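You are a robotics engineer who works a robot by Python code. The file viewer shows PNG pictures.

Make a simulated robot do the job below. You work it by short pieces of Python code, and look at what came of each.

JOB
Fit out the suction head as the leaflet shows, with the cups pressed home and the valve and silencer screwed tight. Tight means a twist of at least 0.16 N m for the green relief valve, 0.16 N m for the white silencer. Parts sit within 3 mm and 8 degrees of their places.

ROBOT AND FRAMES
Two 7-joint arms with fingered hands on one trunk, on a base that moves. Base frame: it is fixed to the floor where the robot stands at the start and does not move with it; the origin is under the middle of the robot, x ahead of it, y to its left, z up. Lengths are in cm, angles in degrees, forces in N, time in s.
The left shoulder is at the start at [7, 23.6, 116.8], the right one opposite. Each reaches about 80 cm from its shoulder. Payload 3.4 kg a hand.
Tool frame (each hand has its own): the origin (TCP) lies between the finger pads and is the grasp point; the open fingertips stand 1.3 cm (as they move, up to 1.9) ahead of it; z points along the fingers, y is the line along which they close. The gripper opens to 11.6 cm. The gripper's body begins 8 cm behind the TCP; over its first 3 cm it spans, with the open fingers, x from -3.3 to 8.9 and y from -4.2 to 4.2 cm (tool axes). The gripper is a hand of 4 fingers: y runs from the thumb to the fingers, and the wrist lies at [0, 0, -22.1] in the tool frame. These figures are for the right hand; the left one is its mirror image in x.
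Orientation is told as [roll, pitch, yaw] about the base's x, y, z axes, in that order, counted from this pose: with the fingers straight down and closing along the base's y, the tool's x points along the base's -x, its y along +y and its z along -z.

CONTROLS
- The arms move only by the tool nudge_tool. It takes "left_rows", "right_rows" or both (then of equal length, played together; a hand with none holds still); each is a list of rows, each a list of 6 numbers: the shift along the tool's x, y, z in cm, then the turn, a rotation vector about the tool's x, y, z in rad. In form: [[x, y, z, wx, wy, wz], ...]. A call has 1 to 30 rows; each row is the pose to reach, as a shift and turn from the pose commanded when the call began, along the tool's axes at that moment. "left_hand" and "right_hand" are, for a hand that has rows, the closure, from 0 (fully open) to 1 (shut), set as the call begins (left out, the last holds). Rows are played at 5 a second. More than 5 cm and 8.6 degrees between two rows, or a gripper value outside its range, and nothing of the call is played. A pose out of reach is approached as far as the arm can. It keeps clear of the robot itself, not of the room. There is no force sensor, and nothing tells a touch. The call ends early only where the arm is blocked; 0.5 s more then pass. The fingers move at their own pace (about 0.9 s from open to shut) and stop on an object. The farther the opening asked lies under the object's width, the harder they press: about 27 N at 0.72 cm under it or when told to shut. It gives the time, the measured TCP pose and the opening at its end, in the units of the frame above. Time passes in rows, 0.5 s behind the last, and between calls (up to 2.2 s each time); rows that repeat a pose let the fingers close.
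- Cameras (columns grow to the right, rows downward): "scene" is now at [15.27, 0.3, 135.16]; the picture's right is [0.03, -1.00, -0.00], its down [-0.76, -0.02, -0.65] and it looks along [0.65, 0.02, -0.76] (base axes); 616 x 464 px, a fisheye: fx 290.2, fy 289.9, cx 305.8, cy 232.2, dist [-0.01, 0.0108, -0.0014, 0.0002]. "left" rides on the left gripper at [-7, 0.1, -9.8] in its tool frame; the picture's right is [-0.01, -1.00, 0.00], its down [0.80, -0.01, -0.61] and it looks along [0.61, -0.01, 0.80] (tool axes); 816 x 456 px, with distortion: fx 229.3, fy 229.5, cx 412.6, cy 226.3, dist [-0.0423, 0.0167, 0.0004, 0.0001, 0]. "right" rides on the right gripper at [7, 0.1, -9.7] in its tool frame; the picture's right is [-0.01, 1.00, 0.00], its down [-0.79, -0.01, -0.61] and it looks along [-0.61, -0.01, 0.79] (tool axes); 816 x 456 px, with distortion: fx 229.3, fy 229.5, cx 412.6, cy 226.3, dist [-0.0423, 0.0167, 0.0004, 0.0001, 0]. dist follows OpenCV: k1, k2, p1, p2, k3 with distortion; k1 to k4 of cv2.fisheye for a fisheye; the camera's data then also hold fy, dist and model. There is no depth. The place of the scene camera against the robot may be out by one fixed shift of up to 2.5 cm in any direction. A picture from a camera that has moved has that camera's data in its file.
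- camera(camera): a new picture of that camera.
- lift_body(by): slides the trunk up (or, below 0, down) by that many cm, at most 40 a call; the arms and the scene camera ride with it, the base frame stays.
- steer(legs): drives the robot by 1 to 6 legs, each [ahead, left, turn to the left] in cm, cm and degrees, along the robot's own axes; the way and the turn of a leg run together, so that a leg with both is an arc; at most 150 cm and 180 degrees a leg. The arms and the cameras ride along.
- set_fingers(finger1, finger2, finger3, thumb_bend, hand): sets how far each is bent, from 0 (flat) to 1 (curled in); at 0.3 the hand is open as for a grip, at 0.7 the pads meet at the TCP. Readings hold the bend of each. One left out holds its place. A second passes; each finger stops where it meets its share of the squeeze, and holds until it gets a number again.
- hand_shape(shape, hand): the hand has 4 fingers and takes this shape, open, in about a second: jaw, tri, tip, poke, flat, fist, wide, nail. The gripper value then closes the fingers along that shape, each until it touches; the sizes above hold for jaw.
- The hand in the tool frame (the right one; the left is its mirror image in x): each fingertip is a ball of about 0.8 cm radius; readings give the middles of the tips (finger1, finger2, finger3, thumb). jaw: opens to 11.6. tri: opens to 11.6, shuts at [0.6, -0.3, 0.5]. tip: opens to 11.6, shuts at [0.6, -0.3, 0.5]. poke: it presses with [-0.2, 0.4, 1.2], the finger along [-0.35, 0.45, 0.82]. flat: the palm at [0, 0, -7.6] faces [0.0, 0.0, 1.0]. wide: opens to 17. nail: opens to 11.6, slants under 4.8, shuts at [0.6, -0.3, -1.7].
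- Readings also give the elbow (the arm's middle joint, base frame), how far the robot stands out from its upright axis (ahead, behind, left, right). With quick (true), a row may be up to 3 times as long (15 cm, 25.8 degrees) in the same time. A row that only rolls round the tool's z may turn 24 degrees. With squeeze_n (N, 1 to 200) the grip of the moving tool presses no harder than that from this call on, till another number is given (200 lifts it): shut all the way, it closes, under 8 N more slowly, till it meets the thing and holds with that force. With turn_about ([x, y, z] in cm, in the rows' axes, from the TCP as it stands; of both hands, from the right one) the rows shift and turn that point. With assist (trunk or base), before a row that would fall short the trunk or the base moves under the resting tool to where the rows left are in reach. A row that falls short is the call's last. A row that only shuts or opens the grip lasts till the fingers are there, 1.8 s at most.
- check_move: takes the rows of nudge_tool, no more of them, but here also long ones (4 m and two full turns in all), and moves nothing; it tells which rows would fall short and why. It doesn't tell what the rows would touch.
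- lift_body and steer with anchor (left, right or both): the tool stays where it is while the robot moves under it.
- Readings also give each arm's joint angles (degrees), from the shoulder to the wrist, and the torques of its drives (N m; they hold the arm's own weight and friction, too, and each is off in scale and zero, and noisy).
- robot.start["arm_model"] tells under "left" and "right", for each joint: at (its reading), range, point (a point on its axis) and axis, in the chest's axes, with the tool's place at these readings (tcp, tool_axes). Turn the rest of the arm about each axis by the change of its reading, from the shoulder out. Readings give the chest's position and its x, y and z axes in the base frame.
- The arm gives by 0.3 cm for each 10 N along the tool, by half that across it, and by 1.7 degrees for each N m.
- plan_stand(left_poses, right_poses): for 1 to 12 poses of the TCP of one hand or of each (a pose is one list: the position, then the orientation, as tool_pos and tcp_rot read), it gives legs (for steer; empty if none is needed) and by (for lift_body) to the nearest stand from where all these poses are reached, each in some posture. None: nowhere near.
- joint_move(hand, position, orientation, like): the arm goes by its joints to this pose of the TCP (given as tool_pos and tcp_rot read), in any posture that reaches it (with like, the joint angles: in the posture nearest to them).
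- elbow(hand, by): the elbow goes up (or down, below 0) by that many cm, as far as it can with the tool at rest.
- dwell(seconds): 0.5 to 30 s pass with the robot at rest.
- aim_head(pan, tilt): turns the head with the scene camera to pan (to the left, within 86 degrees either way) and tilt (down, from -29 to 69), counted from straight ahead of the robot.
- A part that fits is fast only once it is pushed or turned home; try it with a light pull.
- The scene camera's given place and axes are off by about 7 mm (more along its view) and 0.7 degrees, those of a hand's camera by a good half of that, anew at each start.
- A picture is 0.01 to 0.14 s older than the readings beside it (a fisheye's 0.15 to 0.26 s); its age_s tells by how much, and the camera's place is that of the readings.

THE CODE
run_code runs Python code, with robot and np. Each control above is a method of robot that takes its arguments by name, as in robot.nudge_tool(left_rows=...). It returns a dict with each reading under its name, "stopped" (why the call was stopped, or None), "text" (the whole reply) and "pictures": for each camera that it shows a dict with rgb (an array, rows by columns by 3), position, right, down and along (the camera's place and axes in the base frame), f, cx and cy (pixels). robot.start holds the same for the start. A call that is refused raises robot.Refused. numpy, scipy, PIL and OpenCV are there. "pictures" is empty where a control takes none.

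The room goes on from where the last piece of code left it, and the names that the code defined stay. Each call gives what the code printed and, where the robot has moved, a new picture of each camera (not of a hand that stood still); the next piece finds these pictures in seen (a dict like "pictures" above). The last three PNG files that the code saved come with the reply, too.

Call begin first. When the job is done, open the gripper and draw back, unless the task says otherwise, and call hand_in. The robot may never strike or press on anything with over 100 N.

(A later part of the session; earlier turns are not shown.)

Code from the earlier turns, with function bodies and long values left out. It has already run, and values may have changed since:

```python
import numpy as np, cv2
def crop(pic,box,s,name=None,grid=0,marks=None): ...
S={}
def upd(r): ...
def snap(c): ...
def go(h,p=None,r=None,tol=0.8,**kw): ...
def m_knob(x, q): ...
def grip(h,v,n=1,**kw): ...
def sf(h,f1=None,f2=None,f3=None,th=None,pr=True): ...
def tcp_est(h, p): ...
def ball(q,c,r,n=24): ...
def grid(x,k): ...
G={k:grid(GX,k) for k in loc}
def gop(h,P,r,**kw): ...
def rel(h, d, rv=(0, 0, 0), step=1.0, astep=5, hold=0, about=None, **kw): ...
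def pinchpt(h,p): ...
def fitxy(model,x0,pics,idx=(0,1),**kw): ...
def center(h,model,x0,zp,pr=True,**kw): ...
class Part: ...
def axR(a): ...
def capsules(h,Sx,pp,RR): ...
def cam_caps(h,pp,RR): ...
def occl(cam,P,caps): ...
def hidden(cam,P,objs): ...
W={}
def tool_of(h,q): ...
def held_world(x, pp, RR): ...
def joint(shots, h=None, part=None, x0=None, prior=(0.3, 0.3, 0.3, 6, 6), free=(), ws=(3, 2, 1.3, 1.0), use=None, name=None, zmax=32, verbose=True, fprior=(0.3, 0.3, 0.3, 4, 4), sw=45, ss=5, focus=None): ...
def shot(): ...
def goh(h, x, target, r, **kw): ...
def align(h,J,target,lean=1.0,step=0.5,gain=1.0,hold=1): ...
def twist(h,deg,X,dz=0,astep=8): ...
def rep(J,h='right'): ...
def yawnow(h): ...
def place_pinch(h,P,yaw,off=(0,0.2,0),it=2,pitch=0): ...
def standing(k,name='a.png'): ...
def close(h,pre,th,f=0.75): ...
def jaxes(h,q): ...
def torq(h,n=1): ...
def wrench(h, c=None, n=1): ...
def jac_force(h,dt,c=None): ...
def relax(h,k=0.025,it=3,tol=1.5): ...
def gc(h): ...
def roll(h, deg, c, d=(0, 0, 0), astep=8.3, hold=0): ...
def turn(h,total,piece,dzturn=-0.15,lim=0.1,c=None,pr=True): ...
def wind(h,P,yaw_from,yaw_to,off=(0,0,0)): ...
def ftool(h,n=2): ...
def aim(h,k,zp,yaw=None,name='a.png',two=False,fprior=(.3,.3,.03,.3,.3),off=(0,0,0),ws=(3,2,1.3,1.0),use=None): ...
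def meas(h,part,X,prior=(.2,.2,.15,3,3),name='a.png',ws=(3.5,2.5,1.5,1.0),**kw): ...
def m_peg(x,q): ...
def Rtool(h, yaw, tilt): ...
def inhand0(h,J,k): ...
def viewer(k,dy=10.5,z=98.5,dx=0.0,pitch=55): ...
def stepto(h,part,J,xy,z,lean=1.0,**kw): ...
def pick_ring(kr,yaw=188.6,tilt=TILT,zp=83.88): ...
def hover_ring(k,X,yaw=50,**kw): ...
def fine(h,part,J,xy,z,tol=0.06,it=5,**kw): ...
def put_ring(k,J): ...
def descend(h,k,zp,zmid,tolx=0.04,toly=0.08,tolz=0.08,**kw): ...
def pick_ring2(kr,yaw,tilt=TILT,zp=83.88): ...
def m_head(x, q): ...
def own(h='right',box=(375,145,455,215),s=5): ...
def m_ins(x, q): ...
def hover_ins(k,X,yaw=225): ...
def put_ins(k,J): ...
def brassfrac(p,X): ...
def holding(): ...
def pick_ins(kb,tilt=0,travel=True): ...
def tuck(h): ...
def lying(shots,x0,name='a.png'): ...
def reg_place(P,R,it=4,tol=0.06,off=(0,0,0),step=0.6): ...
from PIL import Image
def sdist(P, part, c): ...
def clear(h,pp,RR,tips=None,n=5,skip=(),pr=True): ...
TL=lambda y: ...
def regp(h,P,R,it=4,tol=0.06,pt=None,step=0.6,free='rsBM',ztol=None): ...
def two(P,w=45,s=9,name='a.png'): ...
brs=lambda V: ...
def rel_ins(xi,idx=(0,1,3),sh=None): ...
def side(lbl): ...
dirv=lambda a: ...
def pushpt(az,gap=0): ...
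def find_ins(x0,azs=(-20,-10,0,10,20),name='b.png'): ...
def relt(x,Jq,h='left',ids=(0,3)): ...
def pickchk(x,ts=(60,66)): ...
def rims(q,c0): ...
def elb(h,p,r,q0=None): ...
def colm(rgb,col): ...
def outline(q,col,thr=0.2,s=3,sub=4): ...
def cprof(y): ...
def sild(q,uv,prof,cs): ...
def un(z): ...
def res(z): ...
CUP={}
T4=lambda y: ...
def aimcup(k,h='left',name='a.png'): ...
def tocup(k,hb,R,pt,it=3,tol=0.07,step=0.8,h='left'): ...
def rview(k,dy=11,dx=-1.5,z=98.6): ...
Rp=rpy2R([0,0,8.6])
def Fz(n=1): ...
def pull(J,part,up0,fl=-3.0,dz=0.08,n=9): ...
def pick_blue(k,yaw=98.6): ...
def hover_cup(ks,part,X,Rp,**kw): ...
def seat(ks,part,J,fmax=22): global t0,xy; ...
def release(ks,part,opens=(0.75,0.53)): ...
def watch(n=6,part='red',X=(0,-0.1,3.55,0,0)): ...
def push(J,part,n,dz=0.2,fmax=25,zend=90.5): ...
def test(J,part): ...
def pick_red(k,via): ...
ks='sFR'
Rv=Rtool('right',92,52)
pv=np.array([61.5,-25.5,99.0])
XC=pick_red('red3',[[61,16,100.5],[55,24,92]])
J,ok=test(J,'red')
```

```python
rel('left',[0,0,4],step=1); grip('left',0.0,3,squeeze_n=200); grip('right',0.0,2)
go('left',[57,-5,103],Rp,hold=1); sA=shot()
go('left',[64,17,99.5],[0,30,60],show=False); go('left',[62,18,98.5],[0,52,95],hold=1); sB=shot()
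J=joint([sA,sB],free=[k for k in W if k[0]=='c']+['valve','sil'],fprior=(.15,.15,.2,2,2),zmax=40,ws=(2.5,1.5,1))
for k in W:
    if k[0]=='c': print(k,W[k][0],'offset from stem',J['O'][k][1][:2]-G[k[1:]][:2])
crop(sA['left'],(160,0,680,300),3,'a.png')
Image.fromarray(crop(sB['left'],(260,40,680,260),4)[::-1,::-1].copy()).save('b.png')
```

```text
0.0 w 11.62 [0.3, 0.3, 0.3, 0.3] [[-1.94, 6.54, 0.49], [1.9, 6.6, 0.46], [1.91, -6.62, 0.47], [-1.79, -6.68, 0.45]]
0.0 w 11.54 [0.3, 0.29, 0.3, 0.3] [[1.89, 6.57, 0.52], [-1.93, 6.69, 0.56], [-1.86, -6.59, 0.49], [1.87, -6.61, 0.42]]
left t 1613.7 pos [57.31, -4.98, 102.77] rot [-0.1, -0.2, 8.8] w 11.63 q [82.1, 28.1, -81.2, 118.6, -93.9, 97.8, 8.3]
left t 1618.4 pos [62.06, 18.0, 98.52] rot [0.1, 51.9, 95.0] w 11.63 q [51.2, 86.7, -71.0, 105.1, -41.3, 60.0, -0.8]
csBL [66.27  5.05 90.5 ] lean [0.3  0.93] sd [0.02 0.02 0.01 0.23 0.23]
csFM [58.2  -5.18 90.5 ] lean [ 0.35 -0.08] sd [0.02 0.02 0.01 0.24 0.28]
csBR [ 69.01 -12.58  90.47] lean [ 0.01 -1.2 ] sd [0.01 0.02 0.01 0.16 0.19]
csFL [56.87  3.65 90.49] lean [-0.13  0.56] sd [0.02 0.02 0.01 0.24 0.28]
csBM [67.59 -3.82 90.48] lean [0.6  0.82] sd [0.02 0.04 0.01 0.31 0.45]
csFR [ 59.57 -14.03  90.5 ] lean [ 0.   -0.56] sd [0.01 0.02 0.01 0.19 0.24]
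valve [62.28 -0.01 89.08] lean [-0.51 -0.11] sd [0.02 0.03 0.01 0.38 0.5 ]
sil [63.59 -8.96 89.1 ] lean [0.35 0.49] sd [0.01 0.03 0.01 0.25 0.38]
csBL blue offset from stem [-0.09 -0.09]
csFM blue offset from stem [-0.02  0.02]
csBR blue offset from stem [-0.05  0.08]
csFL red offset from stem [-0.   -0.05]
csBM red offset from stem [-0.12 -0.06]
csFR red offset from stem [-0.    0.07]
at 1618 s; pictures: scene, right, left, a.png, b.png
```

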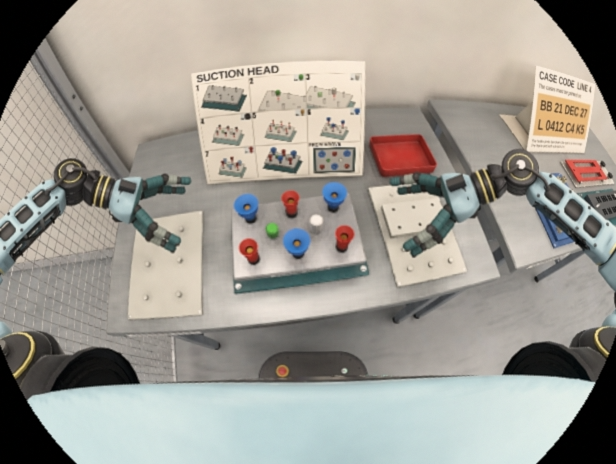

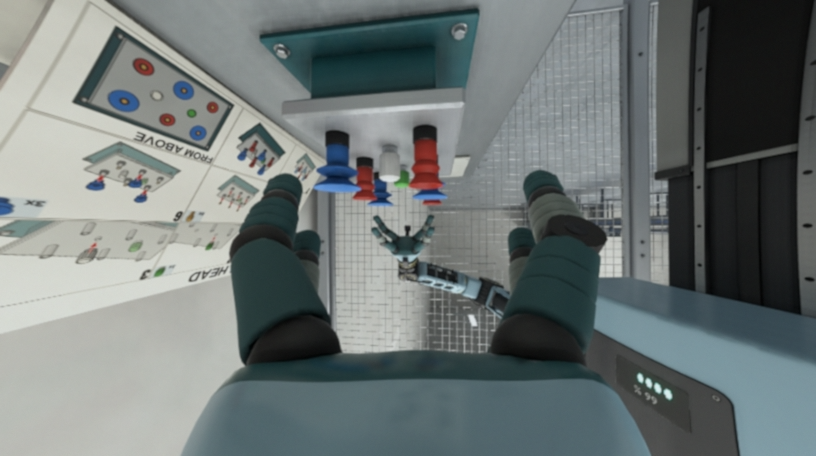

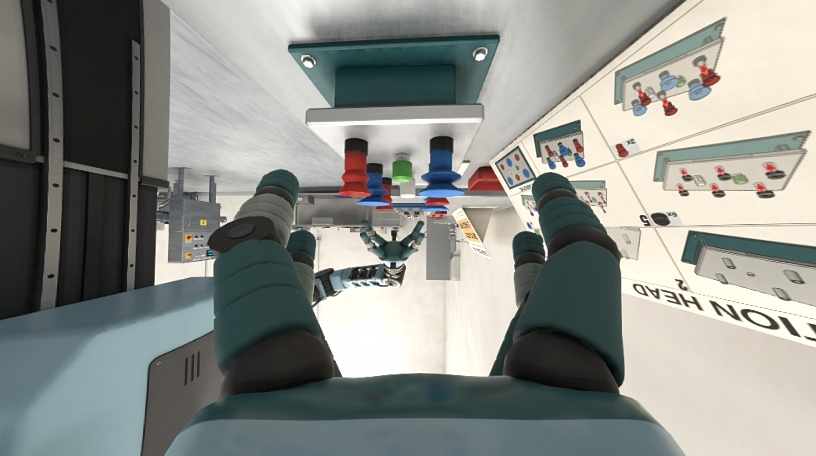

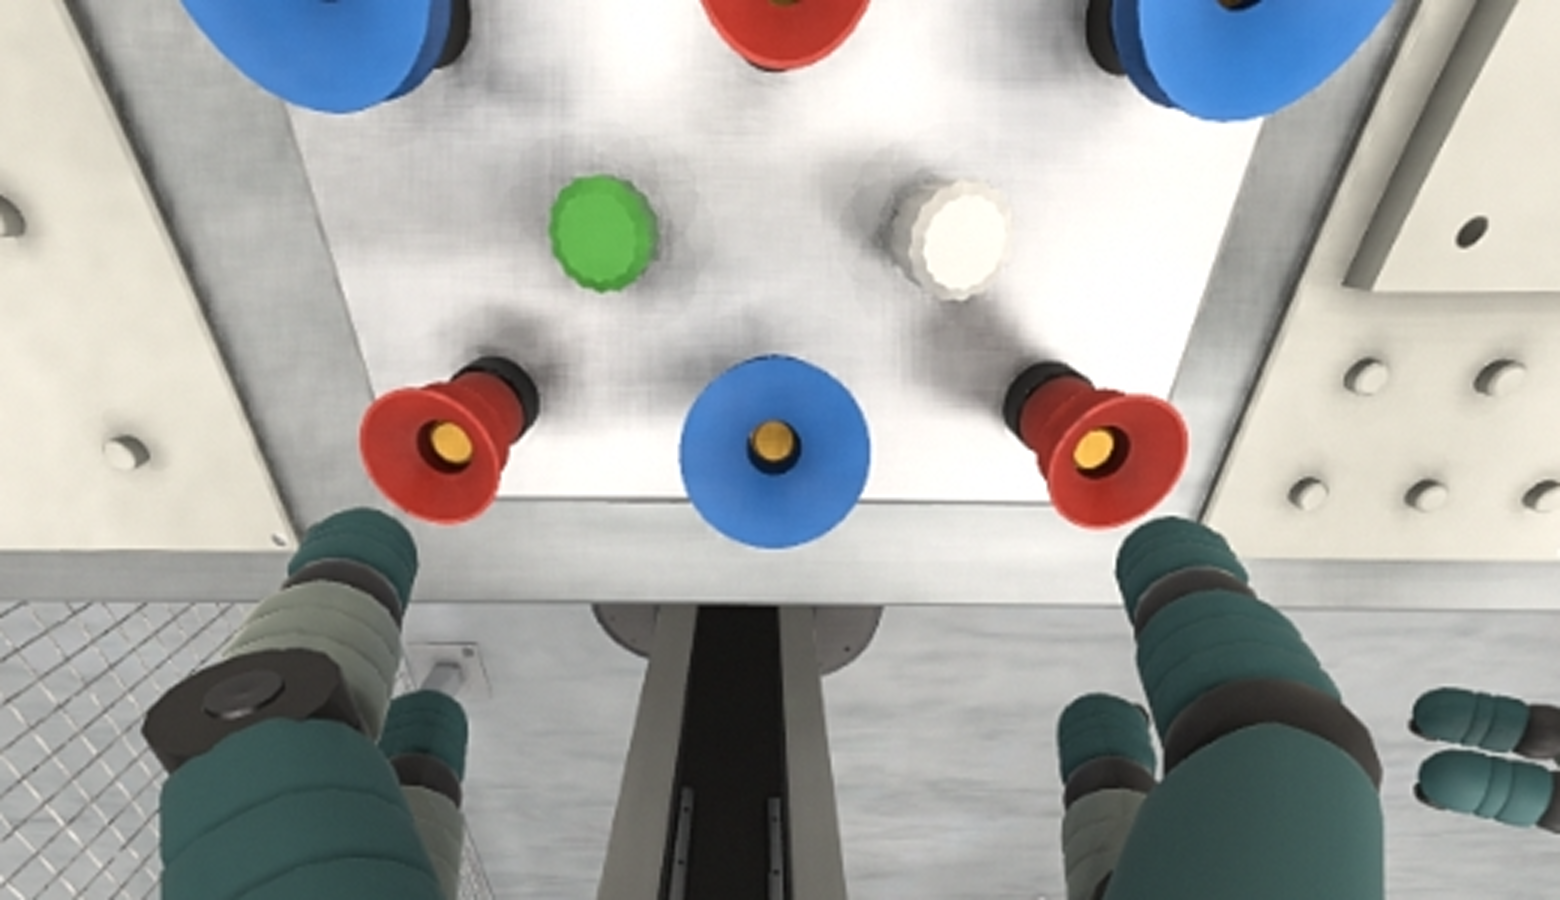

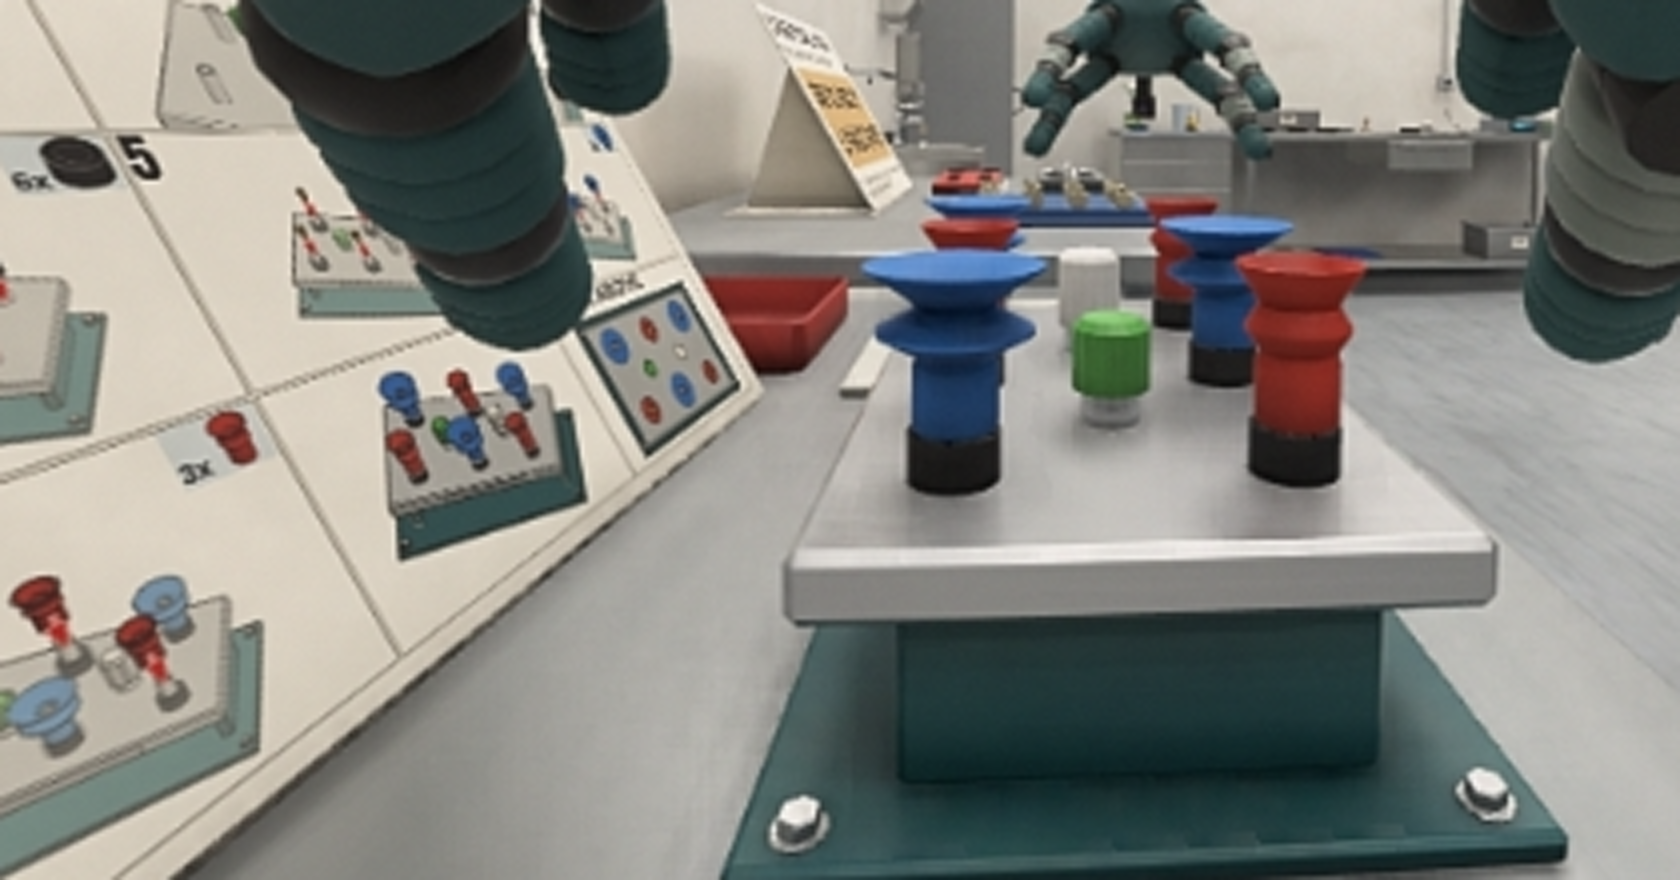

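```python
go('left',[62,22,108],[0,35,90]); go('right',[62,-29,108],Rtool('right',90,35)); print(S['left_elbow'],S['right_elbow'])
upd(robot.dwell(seconds=1)); p=snap('scene'); crop(p,(110,50,480,330),4,'a.png');
```

```text
left t 1619.8 pos [62.03, 22.08, 108.04] rot [-0.1, 34.8, 90.1] w 11.63 q [62.8, 88.3, -58.7, 107.9, -56.6, 82.4, 18.3]
right t 1621.3 pos [61.62, -28.58, 108.18] rot [-0.2, -34.7, 89.8] w 11.57 q [59.4, 77.5, -52.7, 120.7, -65.9, 76.2, 40.3]
[32.25, 42.08, 124.24] [36.91, -58.61, 121.55]
at 1622 s; pictures: scene, right, left, a.png
```

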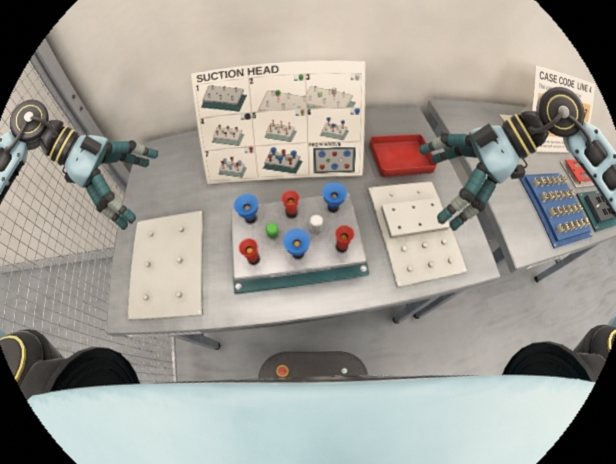

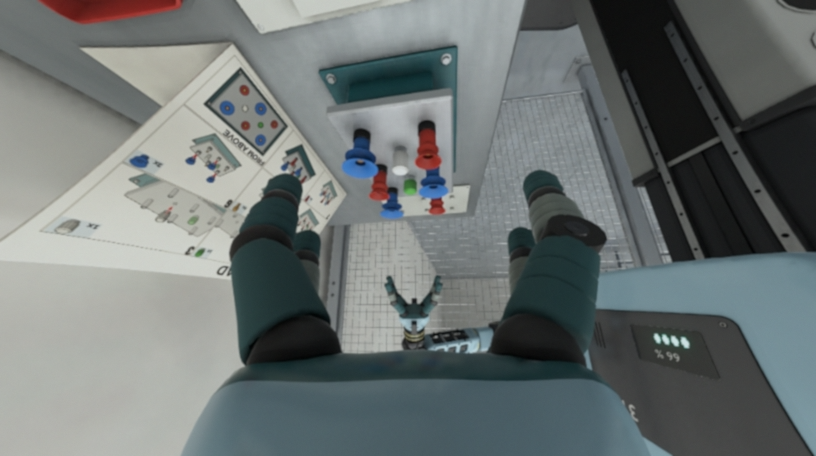

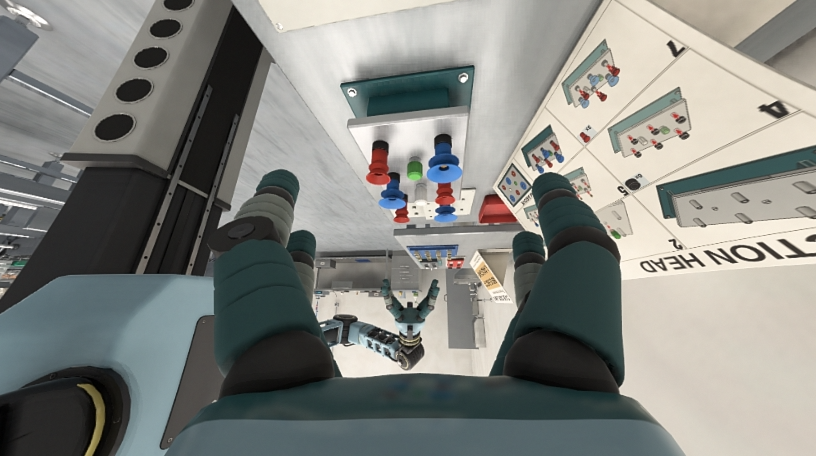

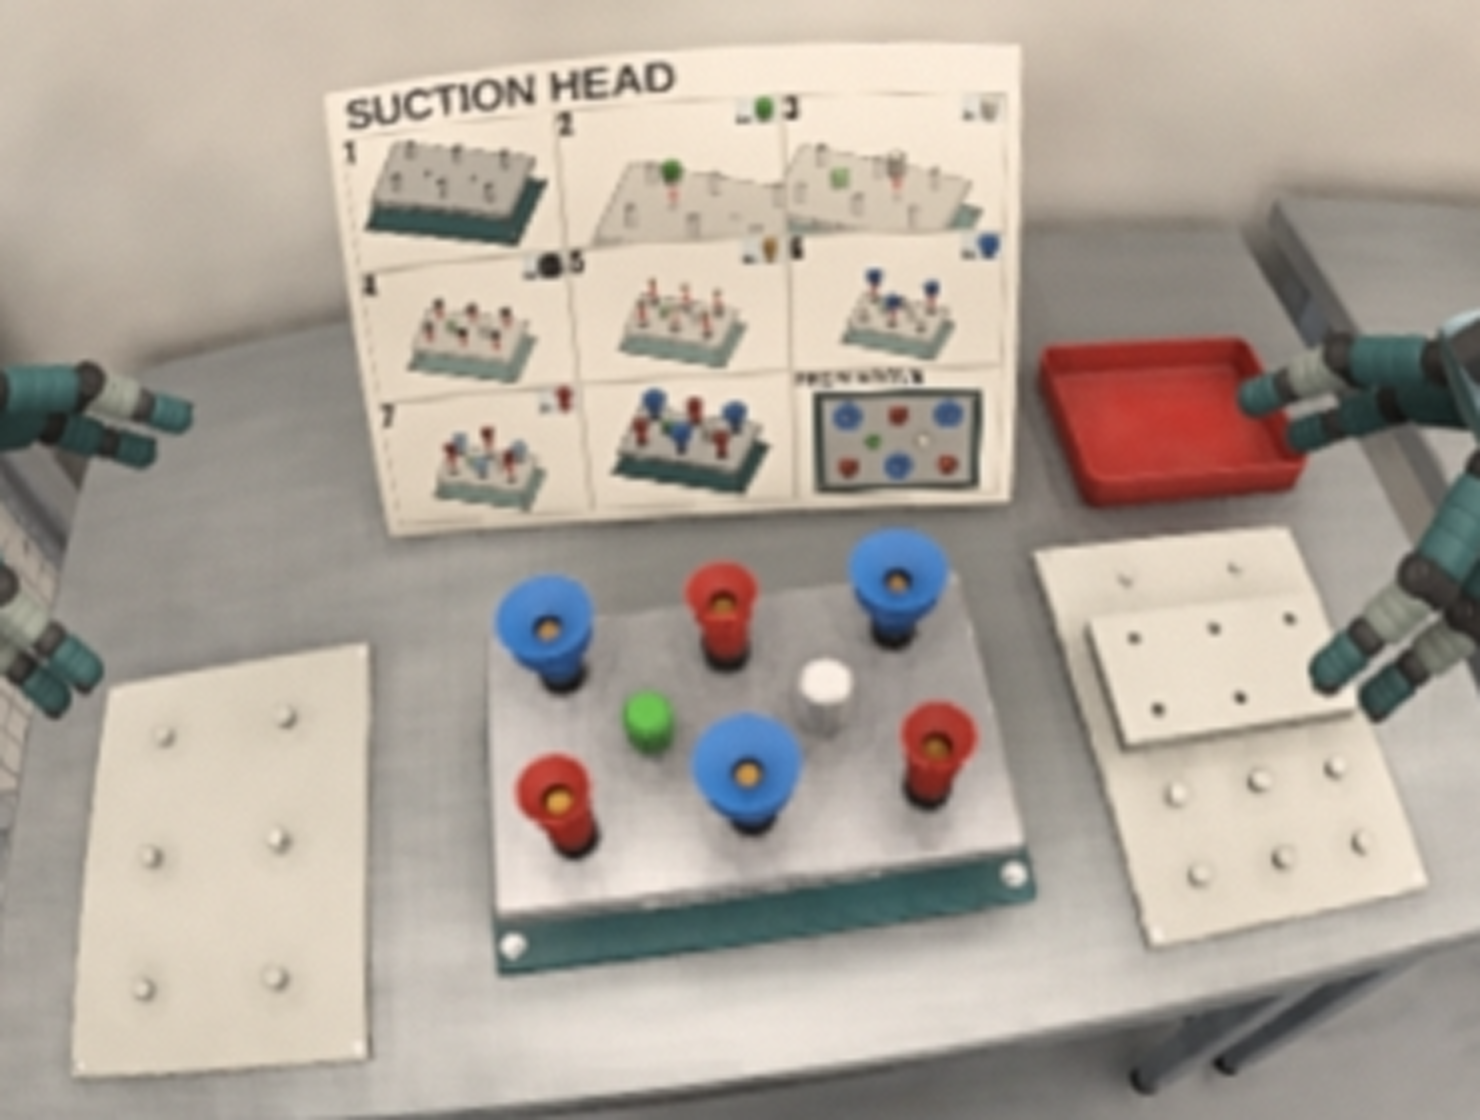

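Request:
hand_in()

```text
Handed in.
```

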